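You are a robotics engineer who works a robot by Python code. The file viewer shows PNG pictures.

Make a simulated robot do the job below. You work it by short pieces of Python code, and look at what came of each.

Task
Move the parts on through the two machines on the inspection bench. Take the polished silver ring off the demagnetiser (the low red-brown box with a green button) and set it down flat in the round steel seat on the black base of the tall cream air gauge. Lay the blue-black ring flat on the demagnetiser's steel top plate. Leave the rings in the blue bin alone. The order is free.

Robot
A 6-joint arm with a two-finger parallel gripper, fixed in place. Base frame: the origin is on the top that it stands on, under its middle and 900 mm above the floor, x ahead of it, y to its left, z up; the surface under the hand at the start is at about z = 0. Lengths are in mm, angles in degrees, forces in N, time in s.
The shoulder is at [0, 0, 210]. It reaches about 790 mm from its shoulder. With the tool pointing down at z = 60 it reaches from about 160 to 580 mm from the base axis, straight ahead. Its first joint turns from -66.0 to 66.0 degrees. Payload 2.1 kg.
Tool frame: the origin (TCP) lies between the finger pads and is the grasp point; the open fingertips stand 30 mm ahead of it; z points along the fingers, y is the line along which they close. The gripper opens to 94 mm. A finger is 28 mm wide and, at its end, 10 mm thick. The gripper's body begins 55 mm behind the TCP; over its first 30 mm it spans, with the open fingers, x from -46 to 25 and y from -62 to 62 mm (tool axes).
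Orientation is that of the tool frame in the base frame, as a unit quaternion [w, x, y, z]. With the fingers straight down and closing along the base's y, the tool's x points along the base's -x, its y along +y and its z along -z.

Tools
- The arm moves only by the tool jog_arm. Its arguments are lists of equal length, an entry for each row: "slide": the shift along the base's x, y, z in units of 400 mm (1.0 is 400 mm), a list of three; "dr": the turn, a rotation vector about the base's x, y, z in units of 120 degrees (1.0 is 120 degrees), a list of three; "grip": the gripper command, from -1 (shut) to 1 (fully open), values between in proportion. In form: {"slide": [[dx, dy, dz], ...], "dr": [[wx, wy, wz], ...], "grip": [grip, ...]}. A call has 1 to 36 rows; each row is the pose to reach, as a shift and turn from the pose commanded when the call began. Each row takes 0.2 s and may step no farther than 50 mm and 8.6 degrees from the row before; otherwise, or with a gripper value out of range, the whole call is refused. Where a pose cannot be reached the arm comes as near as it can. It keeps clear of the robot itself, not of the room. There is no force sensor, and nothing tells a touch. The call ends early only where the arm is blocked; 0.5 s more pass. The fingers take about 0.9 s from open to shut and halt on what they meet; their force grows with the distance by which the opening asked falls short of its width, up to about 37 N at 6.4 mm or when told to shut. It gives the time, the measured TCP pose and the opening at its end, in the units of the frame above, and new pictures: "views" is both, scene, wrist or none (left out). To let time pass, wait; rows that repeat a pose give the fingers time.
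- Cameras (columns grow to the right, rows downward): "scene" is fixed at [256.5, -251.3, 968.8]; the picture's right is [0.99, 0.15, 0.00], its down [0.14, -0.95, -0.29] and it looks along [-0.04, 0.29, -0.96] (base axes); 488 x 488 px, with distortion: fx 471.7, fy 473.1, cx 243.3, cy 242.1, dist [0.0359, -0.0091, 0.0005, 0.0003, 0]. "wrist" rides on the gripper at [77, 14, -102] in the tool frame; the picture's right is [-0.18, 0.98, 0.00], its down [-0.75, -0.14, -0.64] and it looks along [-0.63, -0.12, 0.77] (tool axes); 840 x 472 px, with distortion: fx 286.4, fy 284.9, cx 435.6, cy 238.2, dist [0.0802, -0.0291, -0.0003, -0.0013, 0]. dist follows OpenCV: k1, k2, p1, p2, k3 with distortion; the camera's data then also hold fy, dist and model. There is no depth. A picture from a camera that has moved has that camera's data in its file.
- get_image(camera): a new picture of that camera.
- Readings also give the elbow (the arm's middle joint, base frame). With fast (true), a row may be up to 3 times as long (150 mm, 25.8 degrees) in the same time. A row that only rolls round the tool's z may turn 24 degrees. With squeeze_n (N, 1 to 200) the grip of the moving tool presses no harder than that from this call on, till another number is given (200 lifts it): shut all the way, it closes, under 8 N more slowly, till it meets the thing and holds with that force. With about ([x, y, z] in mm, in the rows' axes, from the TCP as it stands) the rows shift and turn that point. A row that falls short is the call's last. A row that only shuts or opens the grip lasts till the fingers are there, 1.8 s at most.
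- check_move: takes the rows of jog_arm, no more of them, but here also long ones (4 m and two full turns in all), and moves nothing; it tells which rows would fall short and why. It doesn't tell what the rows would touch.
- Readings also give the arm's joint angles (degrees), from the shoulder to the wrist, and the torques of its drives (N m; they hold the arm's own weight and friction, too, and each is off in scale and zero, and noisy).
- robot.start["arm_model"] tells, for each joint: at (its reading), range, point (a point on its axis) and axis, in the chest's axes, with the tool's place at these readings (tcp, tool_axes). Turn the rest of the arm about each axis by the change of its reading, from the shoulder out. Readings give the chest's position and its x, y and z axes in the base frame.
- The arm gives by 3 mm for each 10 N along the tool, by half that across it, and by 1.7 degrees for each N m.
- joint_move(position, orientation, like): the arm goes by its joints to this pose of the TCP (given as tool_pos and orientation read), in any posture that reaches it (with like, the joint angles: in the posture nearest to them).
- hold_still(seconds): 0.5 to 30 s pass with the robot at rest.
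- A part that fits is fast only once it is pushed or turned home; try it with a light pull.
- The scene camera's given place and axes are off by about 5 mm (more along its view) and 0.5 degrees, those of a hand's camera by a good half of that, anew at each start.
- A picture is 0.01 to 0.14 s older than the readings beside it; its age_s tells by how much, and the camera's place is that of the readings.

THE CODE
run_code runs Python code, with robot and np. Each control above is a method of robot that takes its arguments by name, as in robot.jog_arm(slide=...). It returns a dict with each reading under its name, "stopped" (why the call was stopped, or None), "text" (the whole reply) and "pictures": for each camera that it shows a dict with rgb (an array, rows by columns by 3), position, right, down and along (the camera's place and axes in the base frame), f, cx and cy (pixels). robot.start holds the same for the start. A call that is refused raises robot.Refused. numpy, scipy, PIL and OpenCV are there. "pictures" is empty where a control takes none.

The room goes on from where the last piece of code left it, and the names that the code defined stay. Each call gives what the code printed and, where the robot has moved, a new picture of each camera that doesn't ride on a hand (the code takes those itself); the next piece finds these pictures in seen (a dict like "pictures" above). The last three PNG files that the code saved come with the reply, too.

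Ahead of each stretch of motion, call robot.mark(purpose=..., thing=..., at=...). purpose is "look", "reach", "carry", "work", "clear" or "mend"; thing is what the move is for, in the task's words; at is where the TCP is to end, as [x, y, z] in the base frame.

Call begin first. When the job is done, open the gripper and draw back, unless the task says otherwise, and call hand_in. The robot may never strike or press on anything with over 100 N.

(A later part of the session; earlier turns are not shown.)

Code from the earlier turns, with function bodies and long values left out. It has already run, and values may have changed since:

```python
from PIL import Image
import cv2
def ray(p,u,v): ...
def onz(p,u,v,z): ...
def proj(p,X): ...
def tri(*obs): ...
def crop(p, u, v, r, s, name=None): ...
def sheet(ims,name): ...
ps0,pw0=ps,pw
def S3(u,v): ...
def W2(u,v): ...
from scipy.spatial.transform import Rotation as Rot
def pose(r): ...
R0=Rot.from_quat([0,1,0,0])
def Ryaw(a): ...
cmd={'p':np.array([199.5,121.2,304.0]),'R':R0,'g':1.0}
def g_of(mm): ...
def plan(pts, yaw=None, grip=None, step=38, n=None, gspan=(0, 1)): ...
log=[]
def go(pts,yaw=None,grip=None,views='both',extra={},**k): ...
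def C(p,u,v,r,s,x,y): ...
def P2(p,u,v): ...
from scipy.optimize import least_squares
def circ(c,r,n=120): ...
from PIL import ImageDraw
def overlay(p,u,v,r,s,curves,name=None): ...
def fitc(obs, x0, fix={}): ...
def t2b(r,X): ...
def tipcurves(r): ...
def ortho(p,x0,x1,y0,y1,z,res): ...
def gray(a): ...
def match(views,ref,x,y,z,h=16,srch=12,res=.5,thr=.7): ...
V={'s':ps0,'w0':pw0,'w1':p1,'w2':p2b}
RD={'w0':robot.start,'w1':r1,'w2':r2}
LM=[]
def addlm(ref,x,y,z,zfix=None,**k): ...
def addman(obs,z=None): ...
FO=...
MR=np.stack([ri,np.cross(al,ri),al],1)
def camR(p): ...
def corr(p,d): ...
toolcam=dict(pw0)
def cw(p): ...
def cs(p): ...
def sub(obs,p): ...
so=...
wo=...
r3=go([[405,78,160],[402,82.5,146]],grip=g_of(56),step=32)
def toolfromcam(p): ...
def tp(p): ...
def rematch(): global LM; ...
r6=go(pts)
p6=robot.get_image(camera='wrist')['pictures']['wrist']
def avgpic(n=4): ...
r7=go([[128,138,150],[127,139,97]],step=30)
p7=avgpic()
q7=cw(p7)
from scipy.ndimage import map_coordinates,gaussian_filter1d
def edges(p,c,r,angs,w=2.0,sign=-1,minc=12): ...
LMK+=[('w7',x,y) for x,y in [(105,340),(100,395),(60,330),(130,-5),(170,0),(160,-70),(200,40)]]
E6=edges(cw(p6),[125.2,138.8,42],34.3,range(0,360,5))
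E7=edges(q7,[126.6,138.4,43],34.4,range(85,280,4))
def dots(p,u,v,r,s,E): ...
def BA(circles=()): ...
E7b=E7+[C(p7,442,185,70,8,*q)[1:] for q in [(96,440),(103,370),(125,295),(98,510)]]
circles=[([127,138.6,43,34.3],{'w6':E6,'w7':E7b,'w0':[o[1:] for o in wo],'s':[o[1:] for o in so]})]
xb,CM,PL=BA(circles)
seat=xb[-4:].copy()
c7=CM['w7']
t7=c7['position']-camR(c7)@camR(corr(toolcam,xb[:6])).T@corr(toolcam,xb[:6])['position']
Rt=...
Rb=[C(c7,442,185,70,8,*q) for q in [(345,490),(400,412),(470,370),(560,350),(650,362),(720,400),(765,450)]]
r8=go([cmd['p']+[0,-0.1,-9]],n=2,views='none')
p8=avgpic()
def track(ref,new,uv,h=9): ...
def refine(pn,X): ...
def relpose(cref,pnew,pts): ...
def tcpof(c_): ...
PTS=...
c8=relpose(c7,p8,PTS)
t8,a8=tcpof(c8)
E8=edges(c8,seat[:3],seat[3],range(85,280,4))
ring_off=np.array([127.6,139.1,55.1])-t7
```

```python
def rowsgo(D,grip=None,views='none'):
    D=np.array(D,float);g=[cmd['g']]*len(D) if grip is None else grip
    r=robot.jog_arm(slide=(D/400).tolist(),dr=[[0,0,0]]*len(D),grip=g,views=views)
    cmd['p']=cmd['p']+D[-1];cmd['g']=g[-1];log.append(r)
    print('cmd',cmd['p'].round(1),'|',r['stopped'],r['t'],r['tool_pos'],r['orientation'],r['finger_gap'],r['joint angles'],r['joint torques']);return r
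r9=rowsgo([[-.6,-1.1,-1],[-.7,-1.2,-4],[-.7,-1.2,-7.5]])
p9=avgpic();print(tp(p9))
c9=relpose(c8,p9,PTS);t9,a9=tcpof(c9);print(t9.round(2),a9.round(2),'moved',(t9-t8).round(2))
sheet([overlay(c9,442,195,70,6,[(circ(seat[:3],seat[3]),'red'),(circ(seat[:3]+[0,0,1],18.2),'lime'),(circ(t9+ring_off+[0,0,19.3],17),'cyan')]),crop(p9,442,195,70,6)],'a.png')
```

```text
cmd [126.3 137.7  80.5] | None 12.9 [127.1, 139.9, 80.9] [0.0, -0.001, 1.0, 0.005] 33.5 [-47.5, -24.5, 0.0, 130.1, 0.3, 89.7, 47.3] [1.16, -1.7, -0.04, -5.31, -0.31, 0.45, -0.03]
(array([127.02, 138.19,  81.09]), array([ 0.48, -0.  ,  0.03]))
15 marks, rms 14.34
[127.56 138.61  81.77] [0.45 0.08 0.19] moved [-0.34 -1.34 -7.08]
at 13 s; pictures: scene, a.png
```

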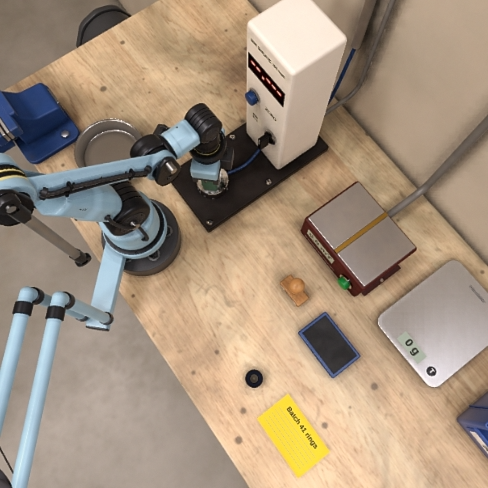

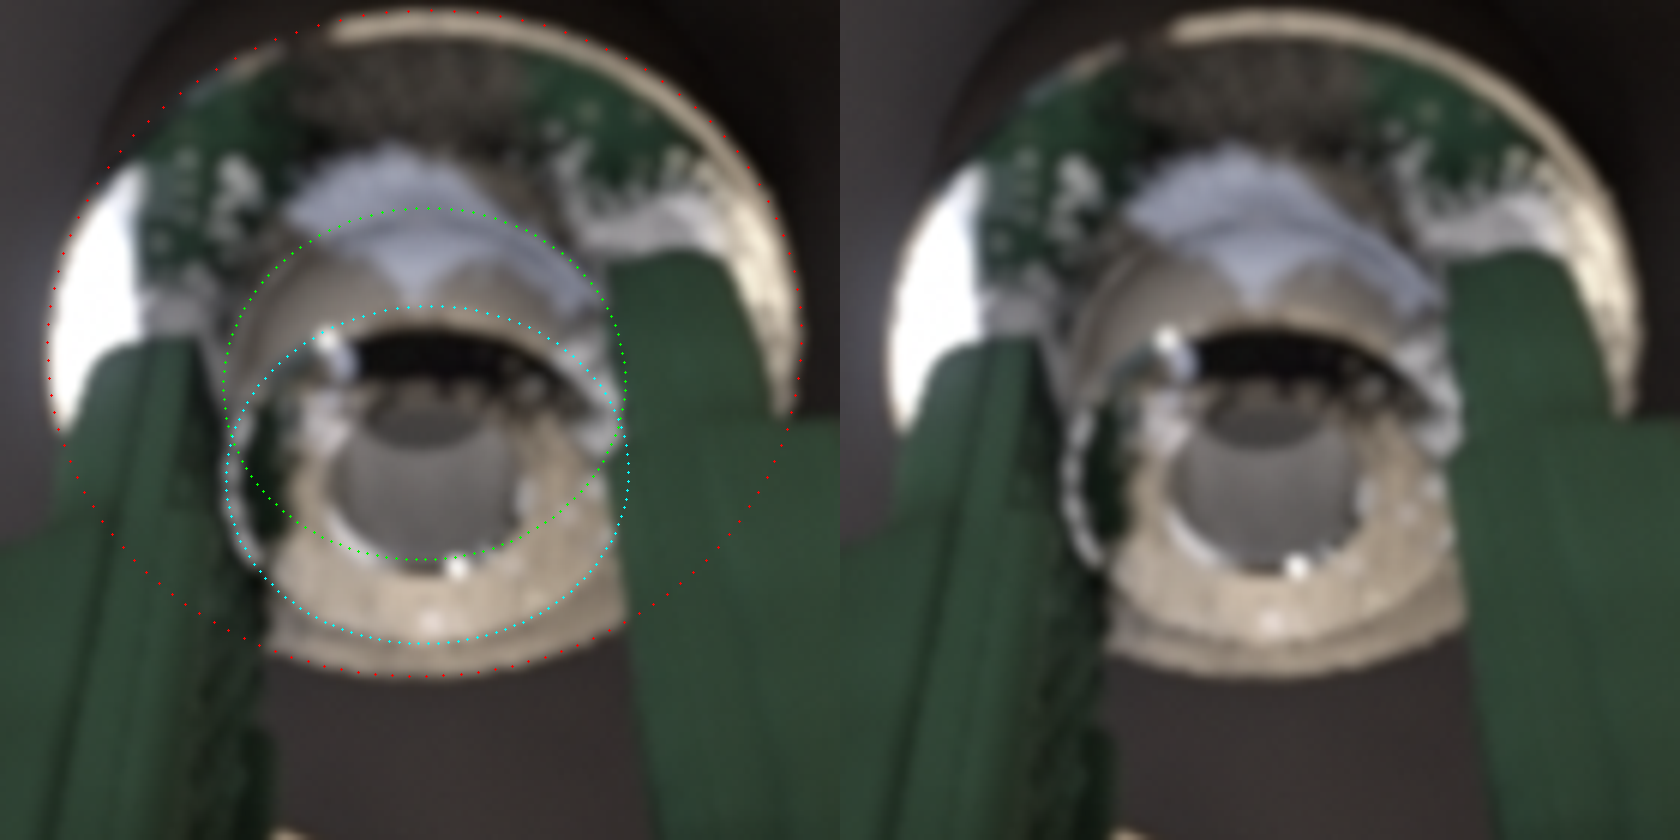

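```python
r10=rowsgo([[0.1,.5,-3],[0.1,.6,-5.5]])
p10=avgpic();print(tp(p10))
c10=relpose(c9,p10,PTS);t10,a10=tcpof(c10);print(t10.round(2),a10.round(2),'moved',(t10-t9).round(2))
sheet([overlay(c10,442,195,70,6,[(circ(seat[:3],seat[3]),'red'),(circ(seat[:3]+[0,0,1],18.2),'lime'),(circ(t10+ring_off+[0,0,19.3],17),'cyan')]),crop(p10,442,195,70,6)],'a.png')
print('dark',tri(C(CM['s'],254,378,25,10,251,257),C(CM['w0'],206,180,25,10,222,277),P2(CM['w1'],171,38),P2(CM['w6'],331,559)))
```

```text
cmd [126.4 138.3  75. ] | None 13.6 [126.6, 138.6, 74.8] [0.0, -0.001, 1.0, 0.004] 33.5 [-47.4, -22.9, 0.0, 132.2, 0.4, 89.7, 47.3] [0.41, -2.78, -0.1, -5.59, -0.66, 0.48, 0.03]
(array([125.87, 139.03,  75.59]), array([0.48, 0.14, 0.13]))
14 marks, rms 0.85
[127.61 138.51  77.46] [0.46 0.1  0.18] moved [ 0.05 -0.1  -4.31]
dark (array([ 271.7, -243.4,   17.4]), [0.6, 0.4, 0.3, 1.1])
at 14 s; pictures: scene, a.png
```

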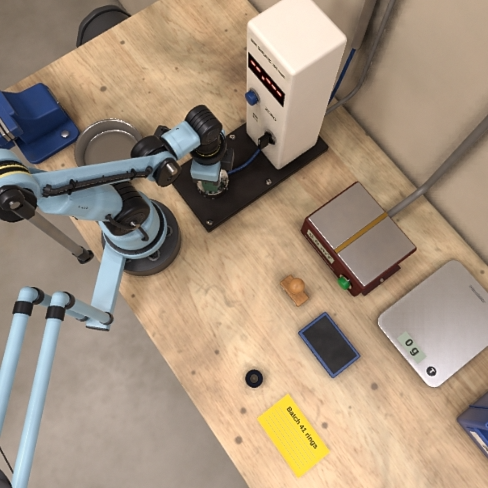

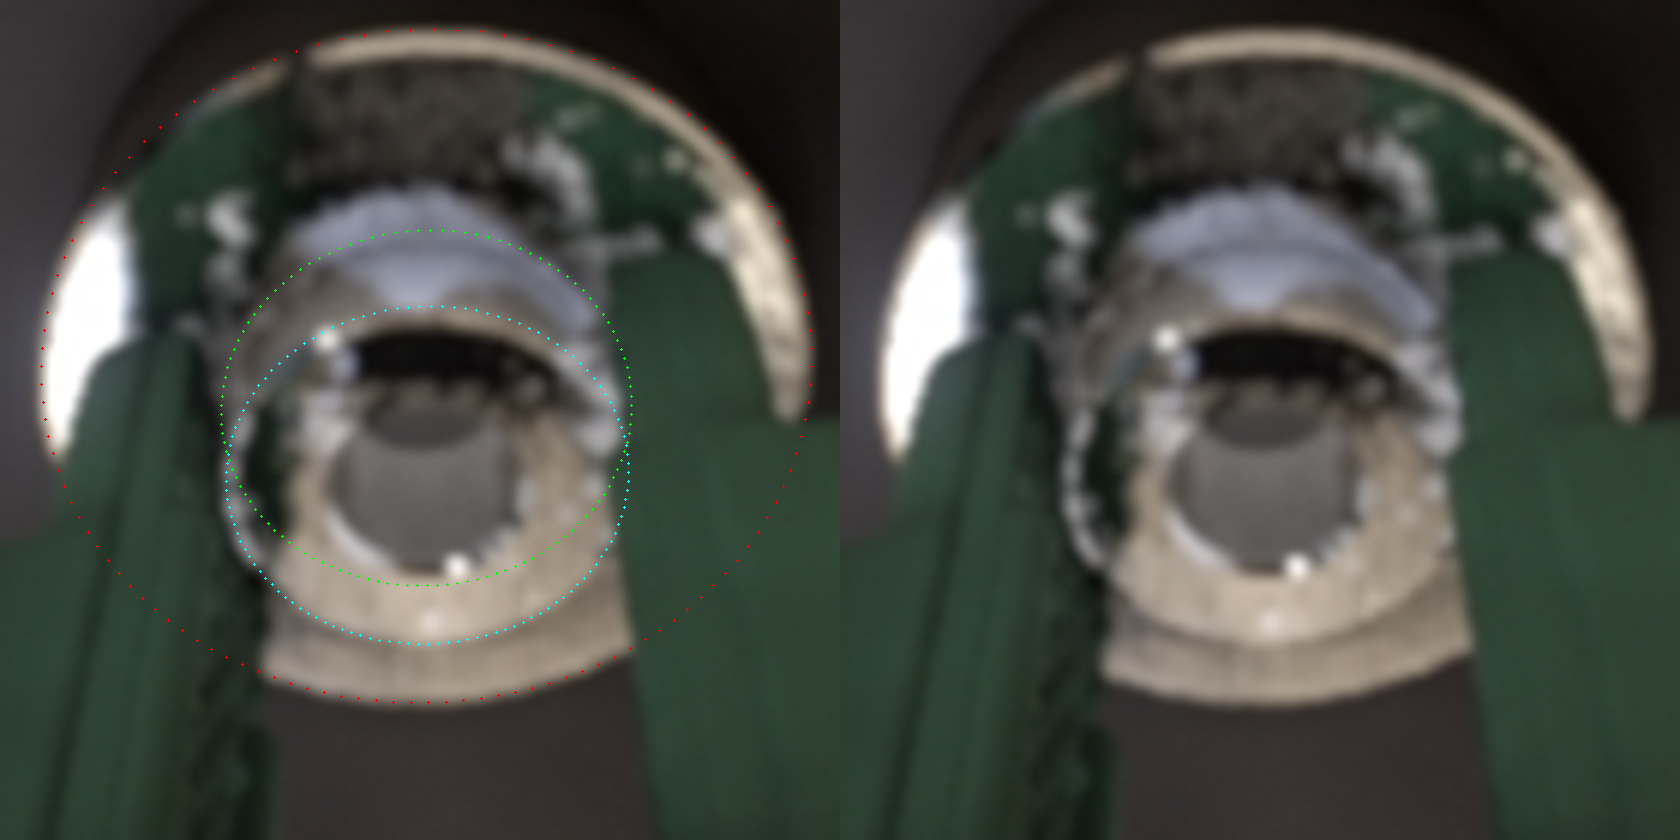

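```python
robot.mark(purpose='clear',thing='polished silver ring',at=[132,134,125])
r11=rowsgo([[0,0,0]],grip=[g_of(56)])
p11=avgpic();print(tp(p11))
c11=relpose(c10,p11,PTS);t11,a11=tcpof(c11);print(t11.round(2),a11.round(2))
sheet([overlay(c11,442,195,70,6,[(circ(seat[:3],seat[3]),'red'),(circ([seat[0],seat[1],t10[2]-22.4],17),'cyan')]),crop(p11,442,195,70,6)],'a.png')
D=[C(CM['s'],254,378,25,10,*q) for q in [(162,257),(188,192),(251,166),(315,192),(340,257),(315,322),(251,348),(188,322)]]
print(fitc(D,(272,-243,17,17),{2:17.5}))
```

```text
cmd [126.4 138.3  75. ] | None 14.3 [126.8, 138.9, 76.7] [0.0, -0.001, 1.0, -0.001] 56.0 [-47.6, -22.7, 0.0, 132.4, 0.0, 90.0, 47.5] [-0.06, -2.49, 0.0, -5.01, 0.02, -0.17, 0.02]
(array([126.1 , 138.96,  75.6 ]), array([0.  , 0.07, 0.11]))
13 marks, rms 1.16
[127.62 137.6   77.31] [-0.    0.01  0.17]
(array([ 272.22, -242.84,   17.5 ,   16.86]), np.float64(0.18))
at 14 s; pictures: scene, a.png
```

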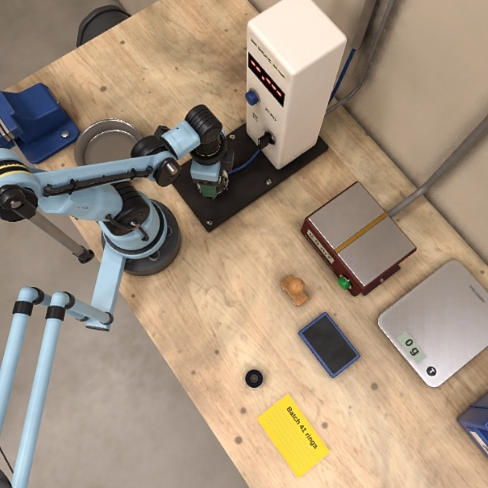

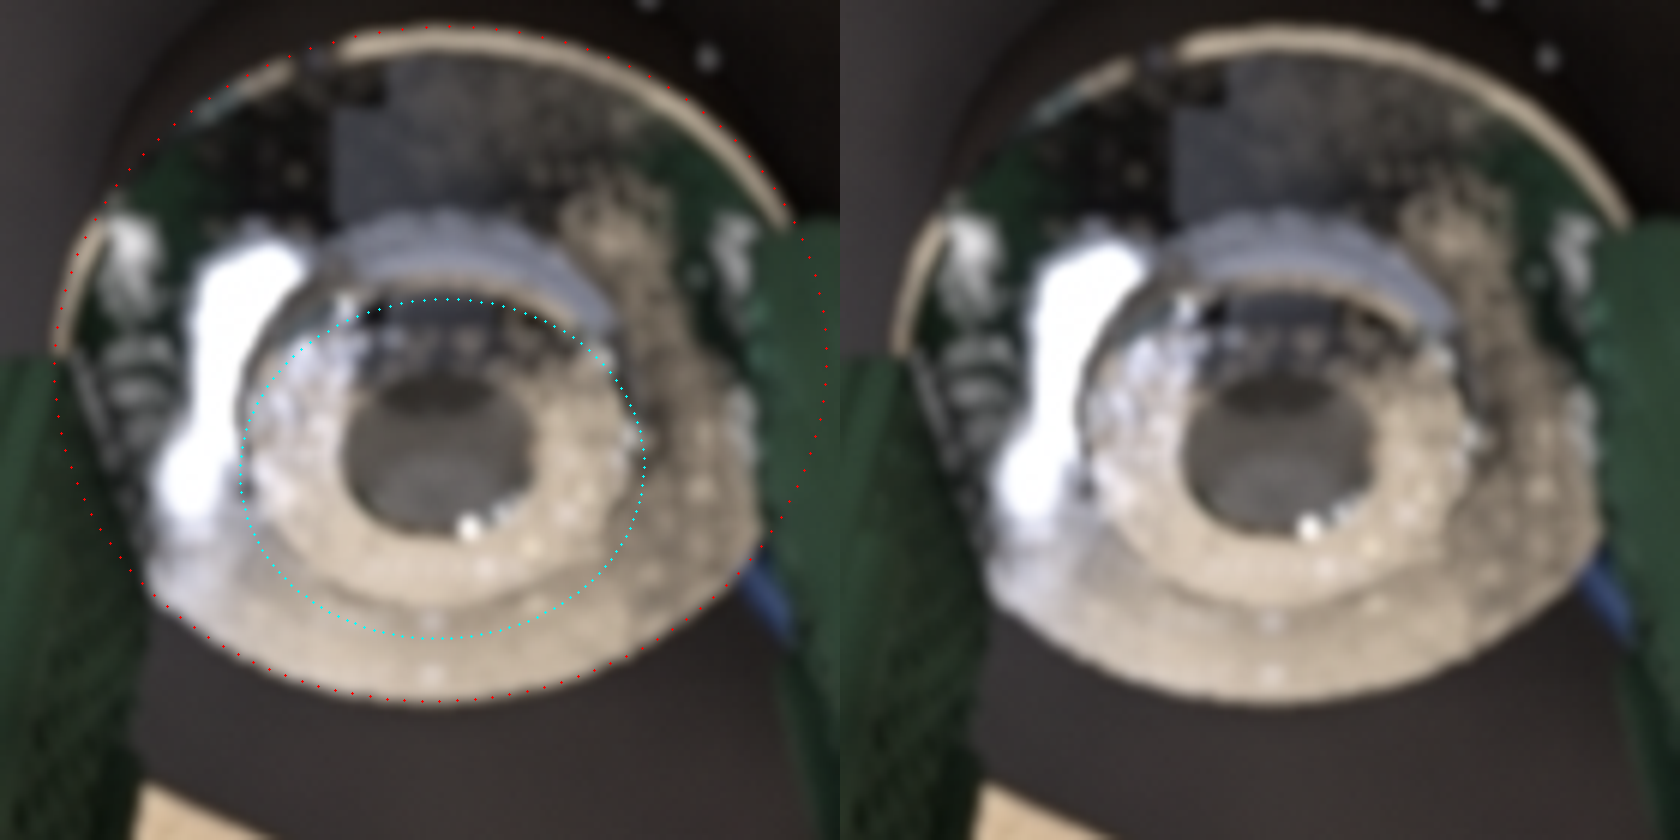

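```python
T=[C(c11,442,195,70,6,x-840,y) for x,y in [(1085,430),(1100,500),(1150,565),(1215,600),(1280,608),(1360,590),(1430,540),(1468,440),(1420,325),(1350,283),(1280,272),(1200,285)]]
print('ring top edge',fitc(T,(127.6,139,50,17),{3:17}),fitc(T,(127.6,139,50,17),{0:seat[0],3:17}))
pts=[[126,138,190],[200,110,190],[300,-40,170],[265,-215,150],[268,-238,100]]
rows,_=plan(pts);P_=(np.array(rows['slide'])*400+cmd['p']);print(np.c_[P_,np.hypot(P_[:,0],P_[:,1])].round());print(robot.check_move(**rows)['text'])
```

```text
ring top edge (array([128.53, 138.52,  48.88,  17.  ]), np.float64(0.24)) (array([127.66, 138.62,  50.12,  17.  ]), np.float64(0.24))
[[ 127.  138.   91.  188.]
 [ 130.  136.  111.  188.]
 [ 138.  131.  134.  191.]
 [ 154.  118.  154.  194.]
 [ 175.   97.  166.  200.]
 [ 195.   70.  171.  207.]
 [ 213.   40.  173.  217.]
 [ 230.    7.  171.  230.]
 [ 243.  -28.  168.  245.]
 [ 253.  -62.  163.  261.]
 [ 261.  -97.  157.  278.]
 [ 266. -130.  150.  296.]
 [ 269. -160.  142.  313.]
 [ 269. -188.  133.  328.]
 [ 269. -211.  123.  342.]
 [ 268. -228.  112.  352.]
 [ 268. -238.  100.  358.]]
every row is in reach
at 14 s; pictures: scene
```

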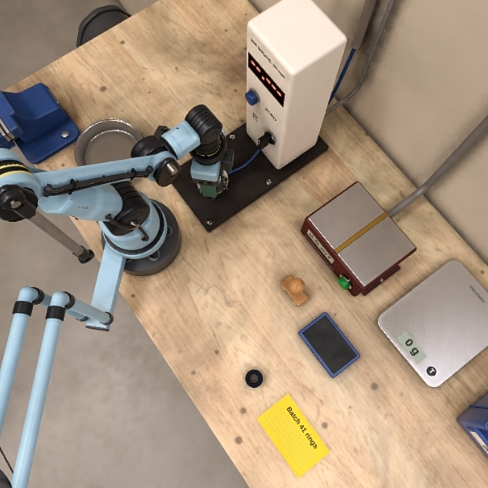

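```python
robot.mark(purpose='reach',thing='blue-black ring',at=[272,-243,37])
r12=go([[126,138,190],[200,110,190],[300,-40,170],[268,-220,150],[271,-242,75]],step=42,grip=g_of(60))
p12=avgpic();q12=cw(p12);print(tp(p12))
Image.fromarray(p12['rgb']).resize((1680,944),Image.LANCZOS).save('w.png')
u,v=proj(q12,[272,-243,14])[0].astype(int); print(u,v)
qq=dict(q12);qq['rgb']=(255*(q12['rgb']/255.)**.6).astype(np.uint8)
overlay(qq,u,v,50,10,[(circ([272,-243,17.5],17),'red'),(circ([272,-243,1],17),'lime')],'a.png')
```

```text
16 rows; cmd [ 271. -242.   75.] | None 18.1 [269.0, -240.3, 75.1] [0.002, 0.0, 1.0, 0.002] 59.0 [41.9, 19.4, 0.0, 134.4, 0.3, 90.0, -42.0] [-0.18, -8.85, -0.06, -5.71, -0.04, -0.05, 0.04]
(array([ 268.53, -240.39,   73.9 ]), array([ 0.21, -0.11,  0.1 ]))
438 176
at 18 s; pictures: scene, w.png, a.png
```

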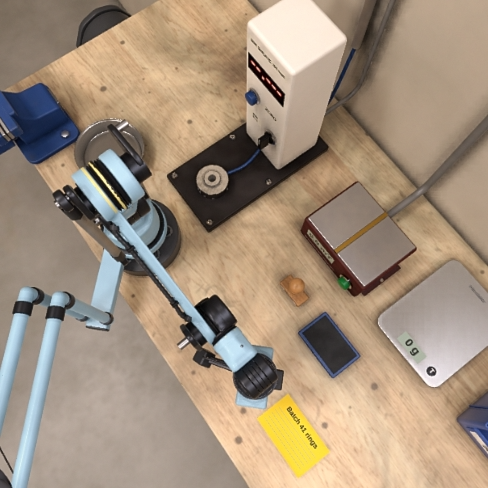

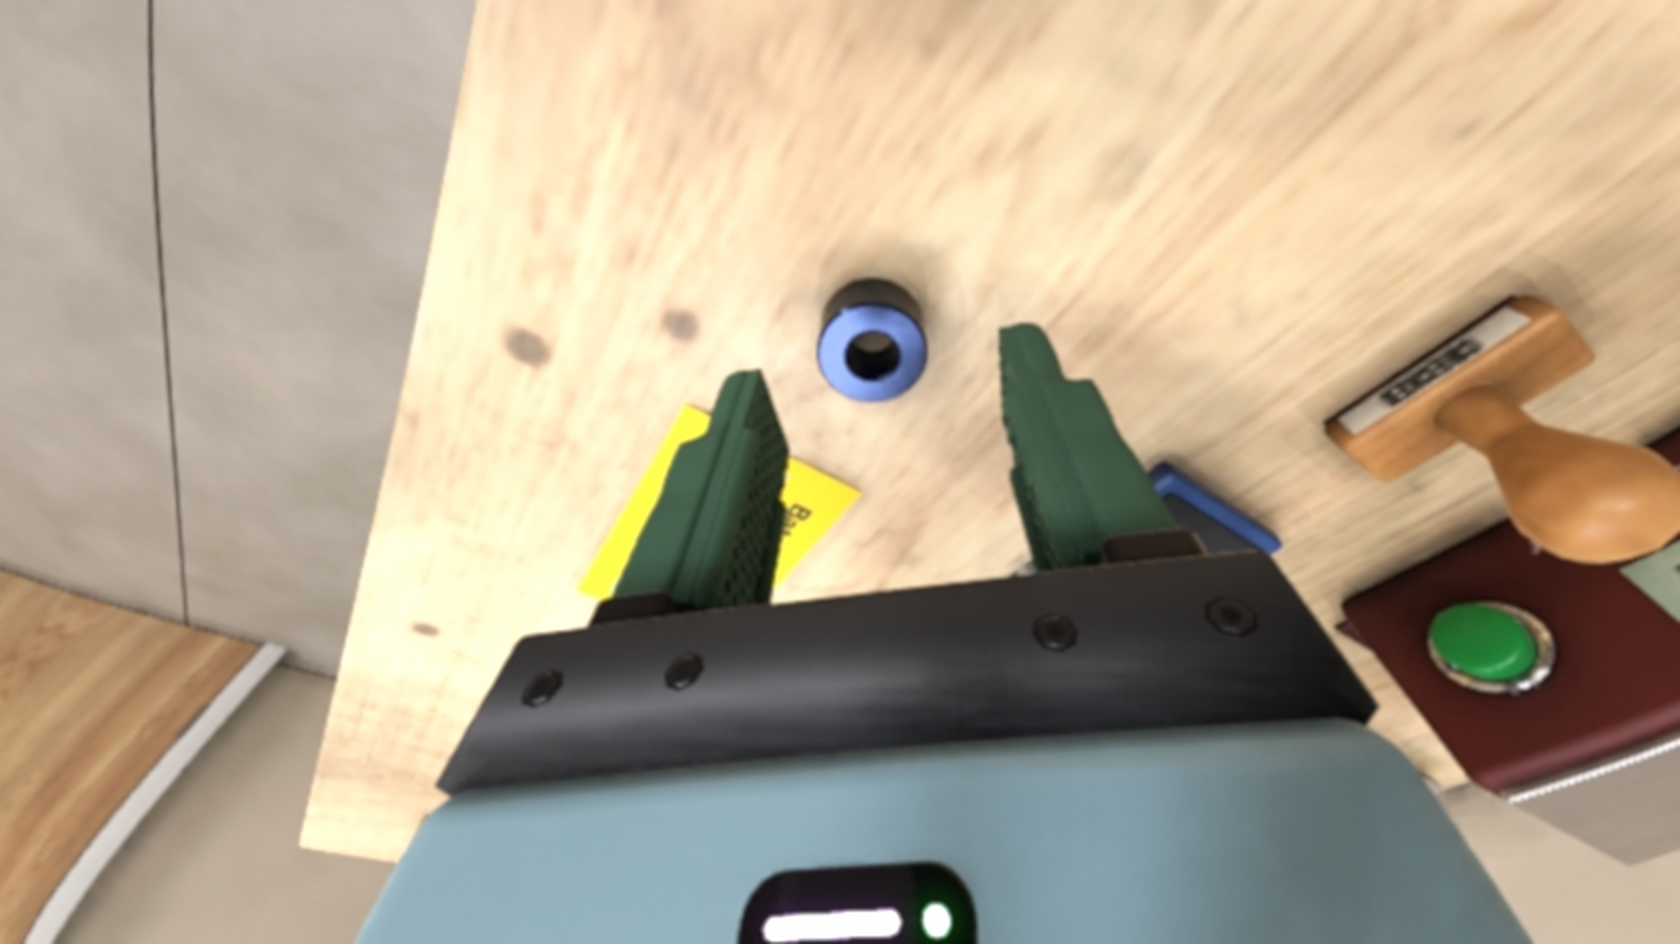

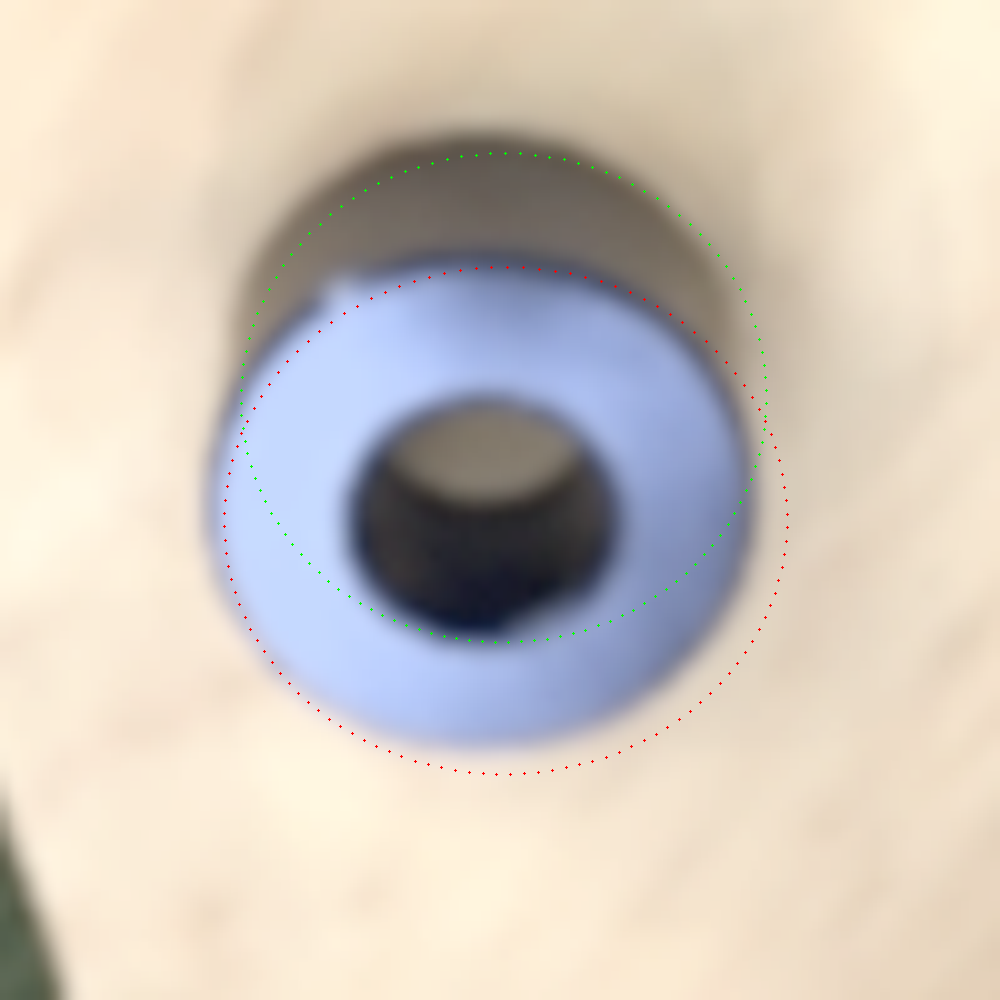

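```python
r13=go([[272,-244.5,60],[272,-244.5,36]],grip=g_of(52),n=3,views='none')
p13=avgpic(2);q13=cw(p13);print(tp(p13))
t13=tcpof(q13)[0]
overlay(q13,442,195,70,7,[(circ([t13[0],t13[1],17.5],17),'red'),(circ([t13[0],t13[1],1],17),'lime')],'a.png')
```

```text
3 rows; cmd [ 272.  -244.5   36. ] | None 19.3 [271.1, -244.4, 35.7] [0.002, -0.001, 1.0, 0.002] 52.0 [42.1, 27.4, 0.0, 143.2, 0.3, 90.0, -42.1] [0.23, -9.33, 0.02, -4.86, 0.02, 0.01, 0.01]
(array([ 270.41, -244.32,   35.77]), array([ 0.28, -0.11,  0.07]))
at 19 s; pictures: scene, a.png
```

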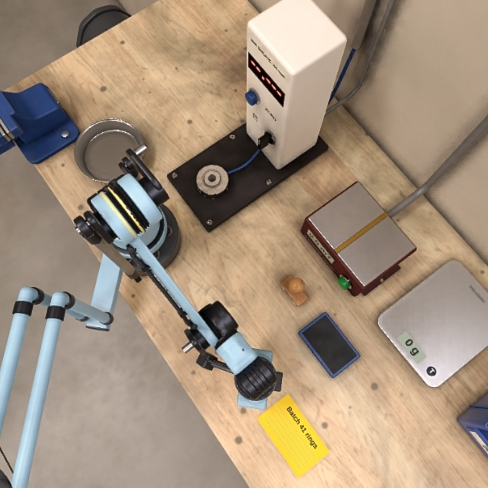

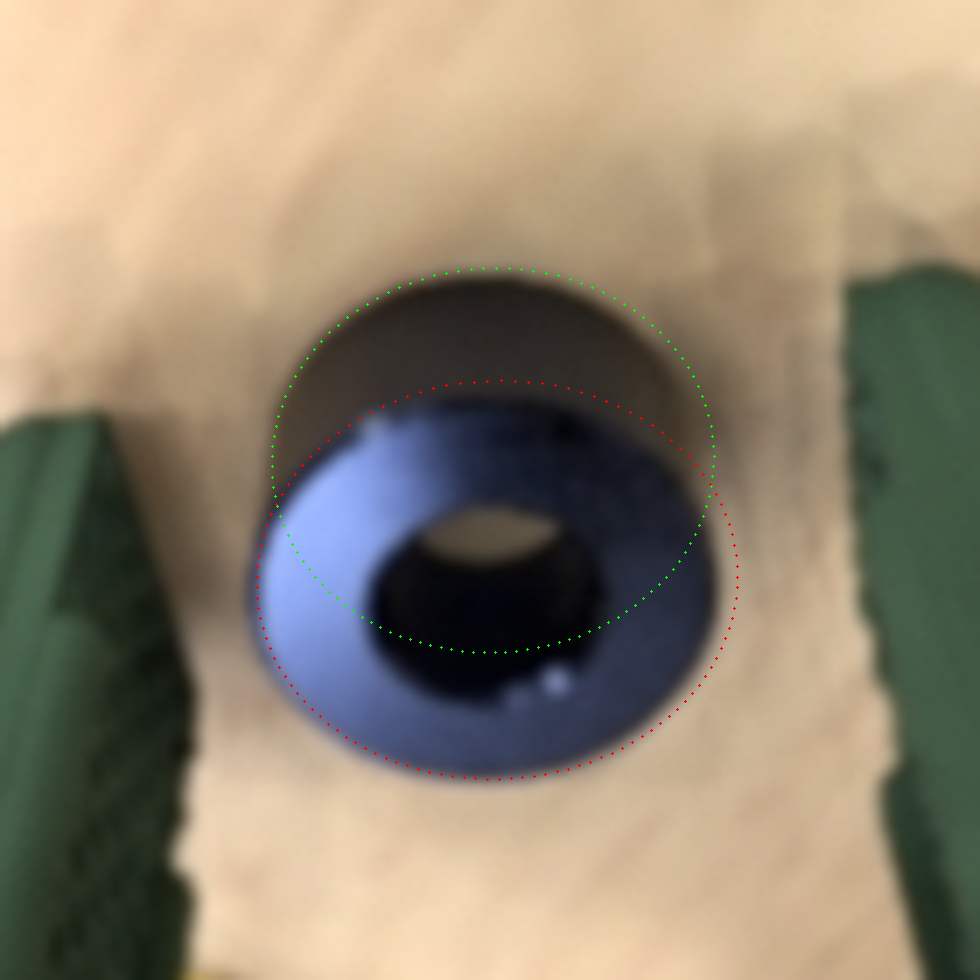

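```python
r14=rowsgo([[0,0,0]],grip=[-1])
p14=avgpic(1);print(tp(p14))
if 29<r14['finger_gap']<36:
    pts=[[272,-244,170],[400,-110,210],[455,17,200],[455,17,137]]
    rows,_=plan(pts,step=42);print((np.array(rows['slide'])*400+cmd['p']).round());ck=robot.check_move(**rows)['text'];print(ck)
    if 'every row' in ck:
        robot.mark(purpose='carry',thing="blue-black ring to the demagnetiser's top plate",at=[455,17,123])
        r15=go(pts,step=42,views='none')
        p15=avgpic(2);print(tp(p15))
        Image.fromarray(p15['rgb']).resize((1680,944),Image.LANCZOS).save('w.png')
        sheet([crop(p14,442,195,60,6),crop(p15,442,195,60,6)],'a.png')
```

```text
cmd [ 272.  -244.5   36. ] | None 20.3 [271.1, -244.4, 35.9] [0.002, -0.001, 1.0, 0.002] 33.0 [42.1, 27.4, 0.0, 143.2, 0.2, 90.0, -42.1] [0.28, -8.88, -0.13, -4.89, -0.01, 0.01, 0.0]
(array([ 270.46, -244.33,   35.94]), array([ 0.26, -0.08,  0.07]))
[[ 273. -243.   54.]
 [ 277. -239.   79.]
 [ 287. -227.  105.]
 [ 303. -209.  131.]
 [ 323. -184.  152.]
 [ 346. -155.  168.]
 [ 369. -124.  179.]
 [ 392.  -91.  185.]
 [ 413.  -59.  186.]
 [ 431.  -29.  182.]
 [ 445.   -4.  171.]
 [ 453.   13.  154.]
 [ 455.   17.  137.]]
every row is in reach
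13 rows; cmd [455.  17. 137.] | None 23.5 [455.5, 17.4, 136.1] [0.001, 0.0, 1.0, 0.001] 33.0 [-2.0, 29.7, 0.0, 112.2, 0.1, 89.9, 2.0] [0.79, -11.84, 0.02, -6.9, 0.08, 0.03, -0.05]
(array([454.87,  16.03, 135.72]), array([ 0.08, -0.03,  0.07]))
at 23 s; pictures: scene, w.png, a.png
```

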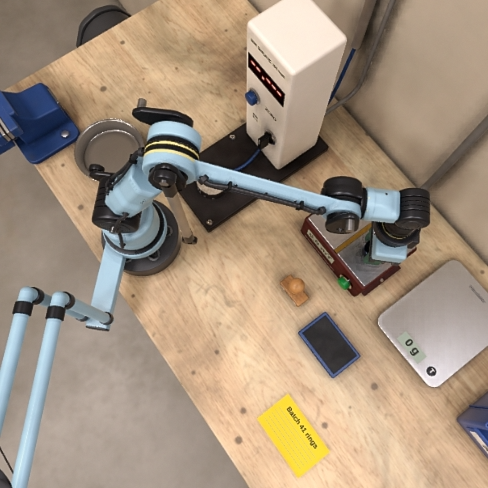

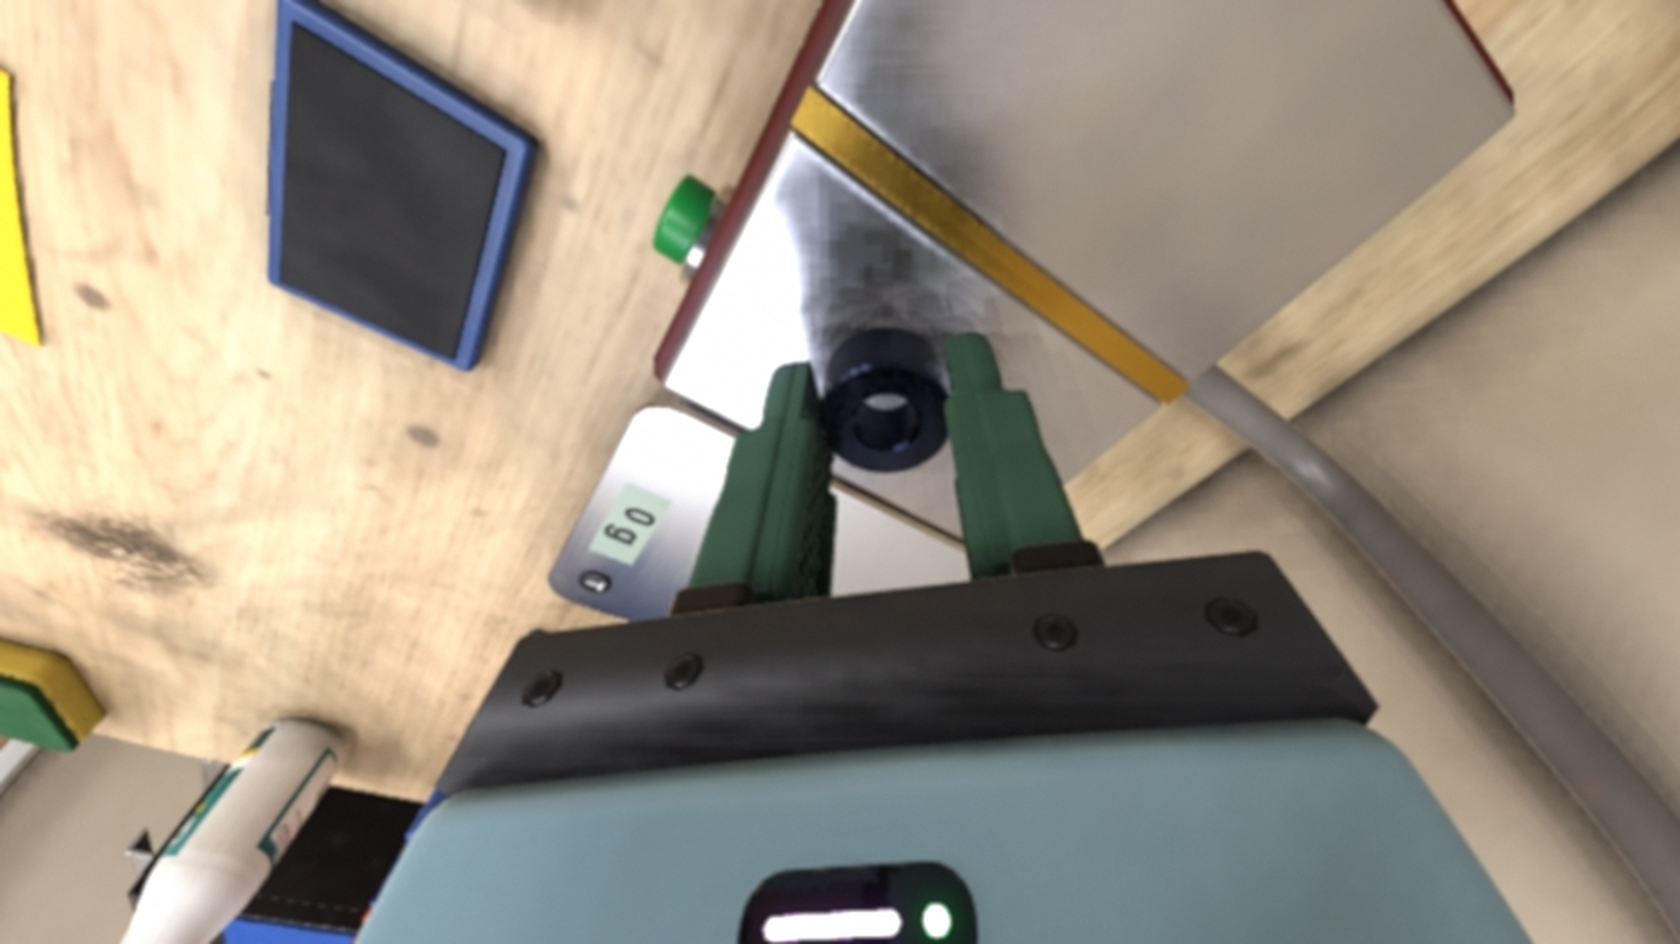

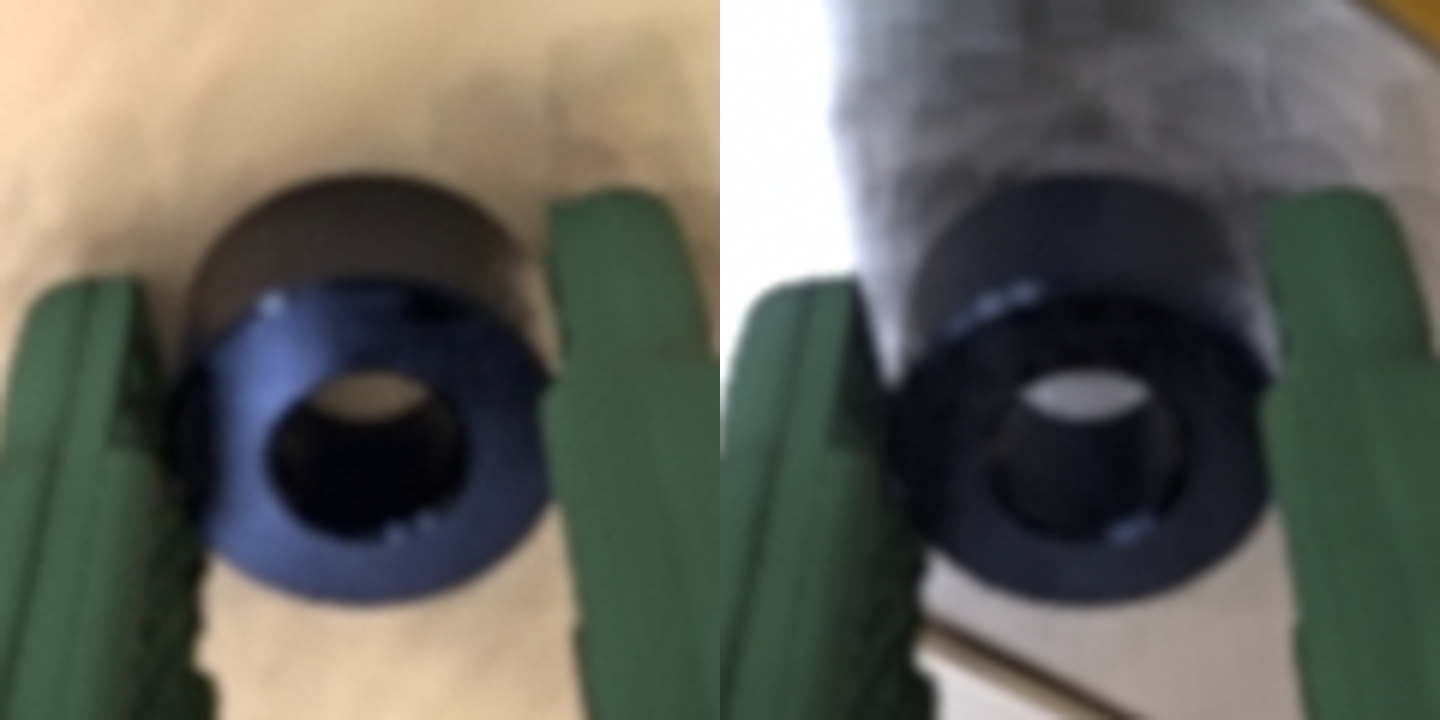

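```python
r16=rowsgo([[0,0,-8],[0,0,-13],[0,0,-15.5]])
p16=avgpic(2);print(tp(p16))
sheet([crop(p15,442,195,60,6),crop(p16,442,195,60,6)],'a.png')
```

```text
cmd [455.   17.  121.5] | None 24.3 [455.1, 17.4, 126.2] [0.001, 0.0, 1.0, 0.001] 33.0 [-2.2, 30.7, 0.0, 114.4, 0.1, 89.9, 2.1] [0.11, -9.89, -0.11, -3.66, 0.11, -0.13, -0.02]
(array([454.61,  17.6 , 125.06]), array([0.08, 0.01, 0.11]))
at 24 s; pictures: scene, a.png
```

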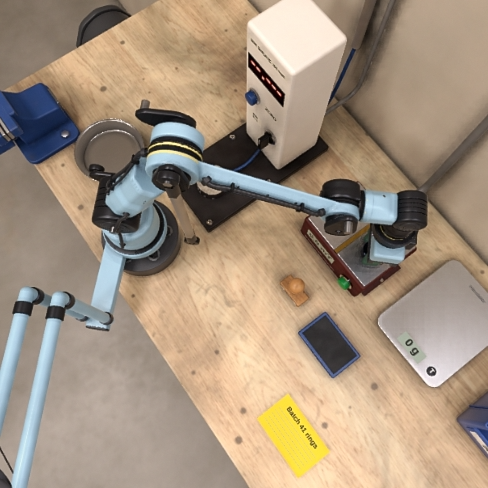

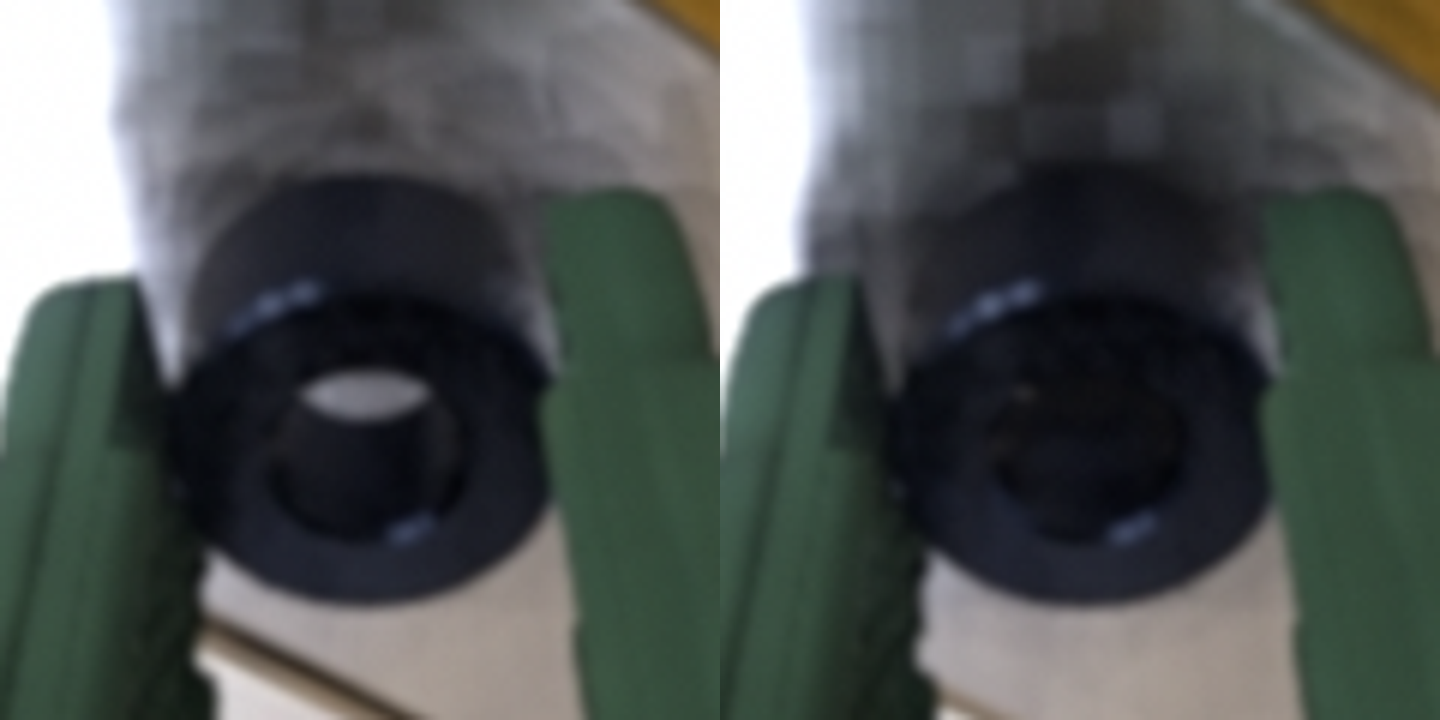

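```python
robot.mark(purpose='clear',thing='blue-black ring',at=[385,0,235])
r17=rowsgo([[0,0,0]],grip=[g_of(62)])
r18=go([[455,17,200],[385,0,235]],grip=1.0,gspan=(.2,1),views='none')
p18=avgpic(2);q18=cw(p18);s18=robot.get_image(camera='scene')['pictures']['scene']
Image.fromarray(p18['rgb']).resize((1680,944),Image.LANCZOS).save('w.png')
u,v=proj(q18,[455.5,16.5,100])[0].astype(int)
sheet([overlay(q18,u,v,40,7,[(circ([455.5,16.5,106],16.6),'red'),(circ([455.5,16.5,89],16.6),'lime')]),crop(seen['scene'],212,180,28,10)],'a.png')
sheet([Image.fromarray(q['rgb']).resize((900,900),Image.LANCZOS) for q in (ps0,s18)],'b.png')
```

```text
cmd [455.   17.  121.5] | None 25.2 [456.0, 18.0, 121.6] [0.001, 0.0, 1.0, 0.001] 62.0 [-2.2, 31.1, 0.0, 115.2, 0.1, 89.9, 2.1] [0.39, -11.45, -0.1, -6.46, 0.02, 0.0, 0.01]
5 rows; cmd [385.   0. 235.] | None 26.6 [384.2, -0.1, 235.4] [0.003, -0.001, 1.0, 0.002] 94.1 [0.1, 7.8, 0.0, 96.2, 0.2, 89.7, -0.2] [0.03, -7.53, -0.06, -6.4, -0.03, 0.09, 0.01]
at 27 s; pictures: scene, w.png, a.png, b.png
```

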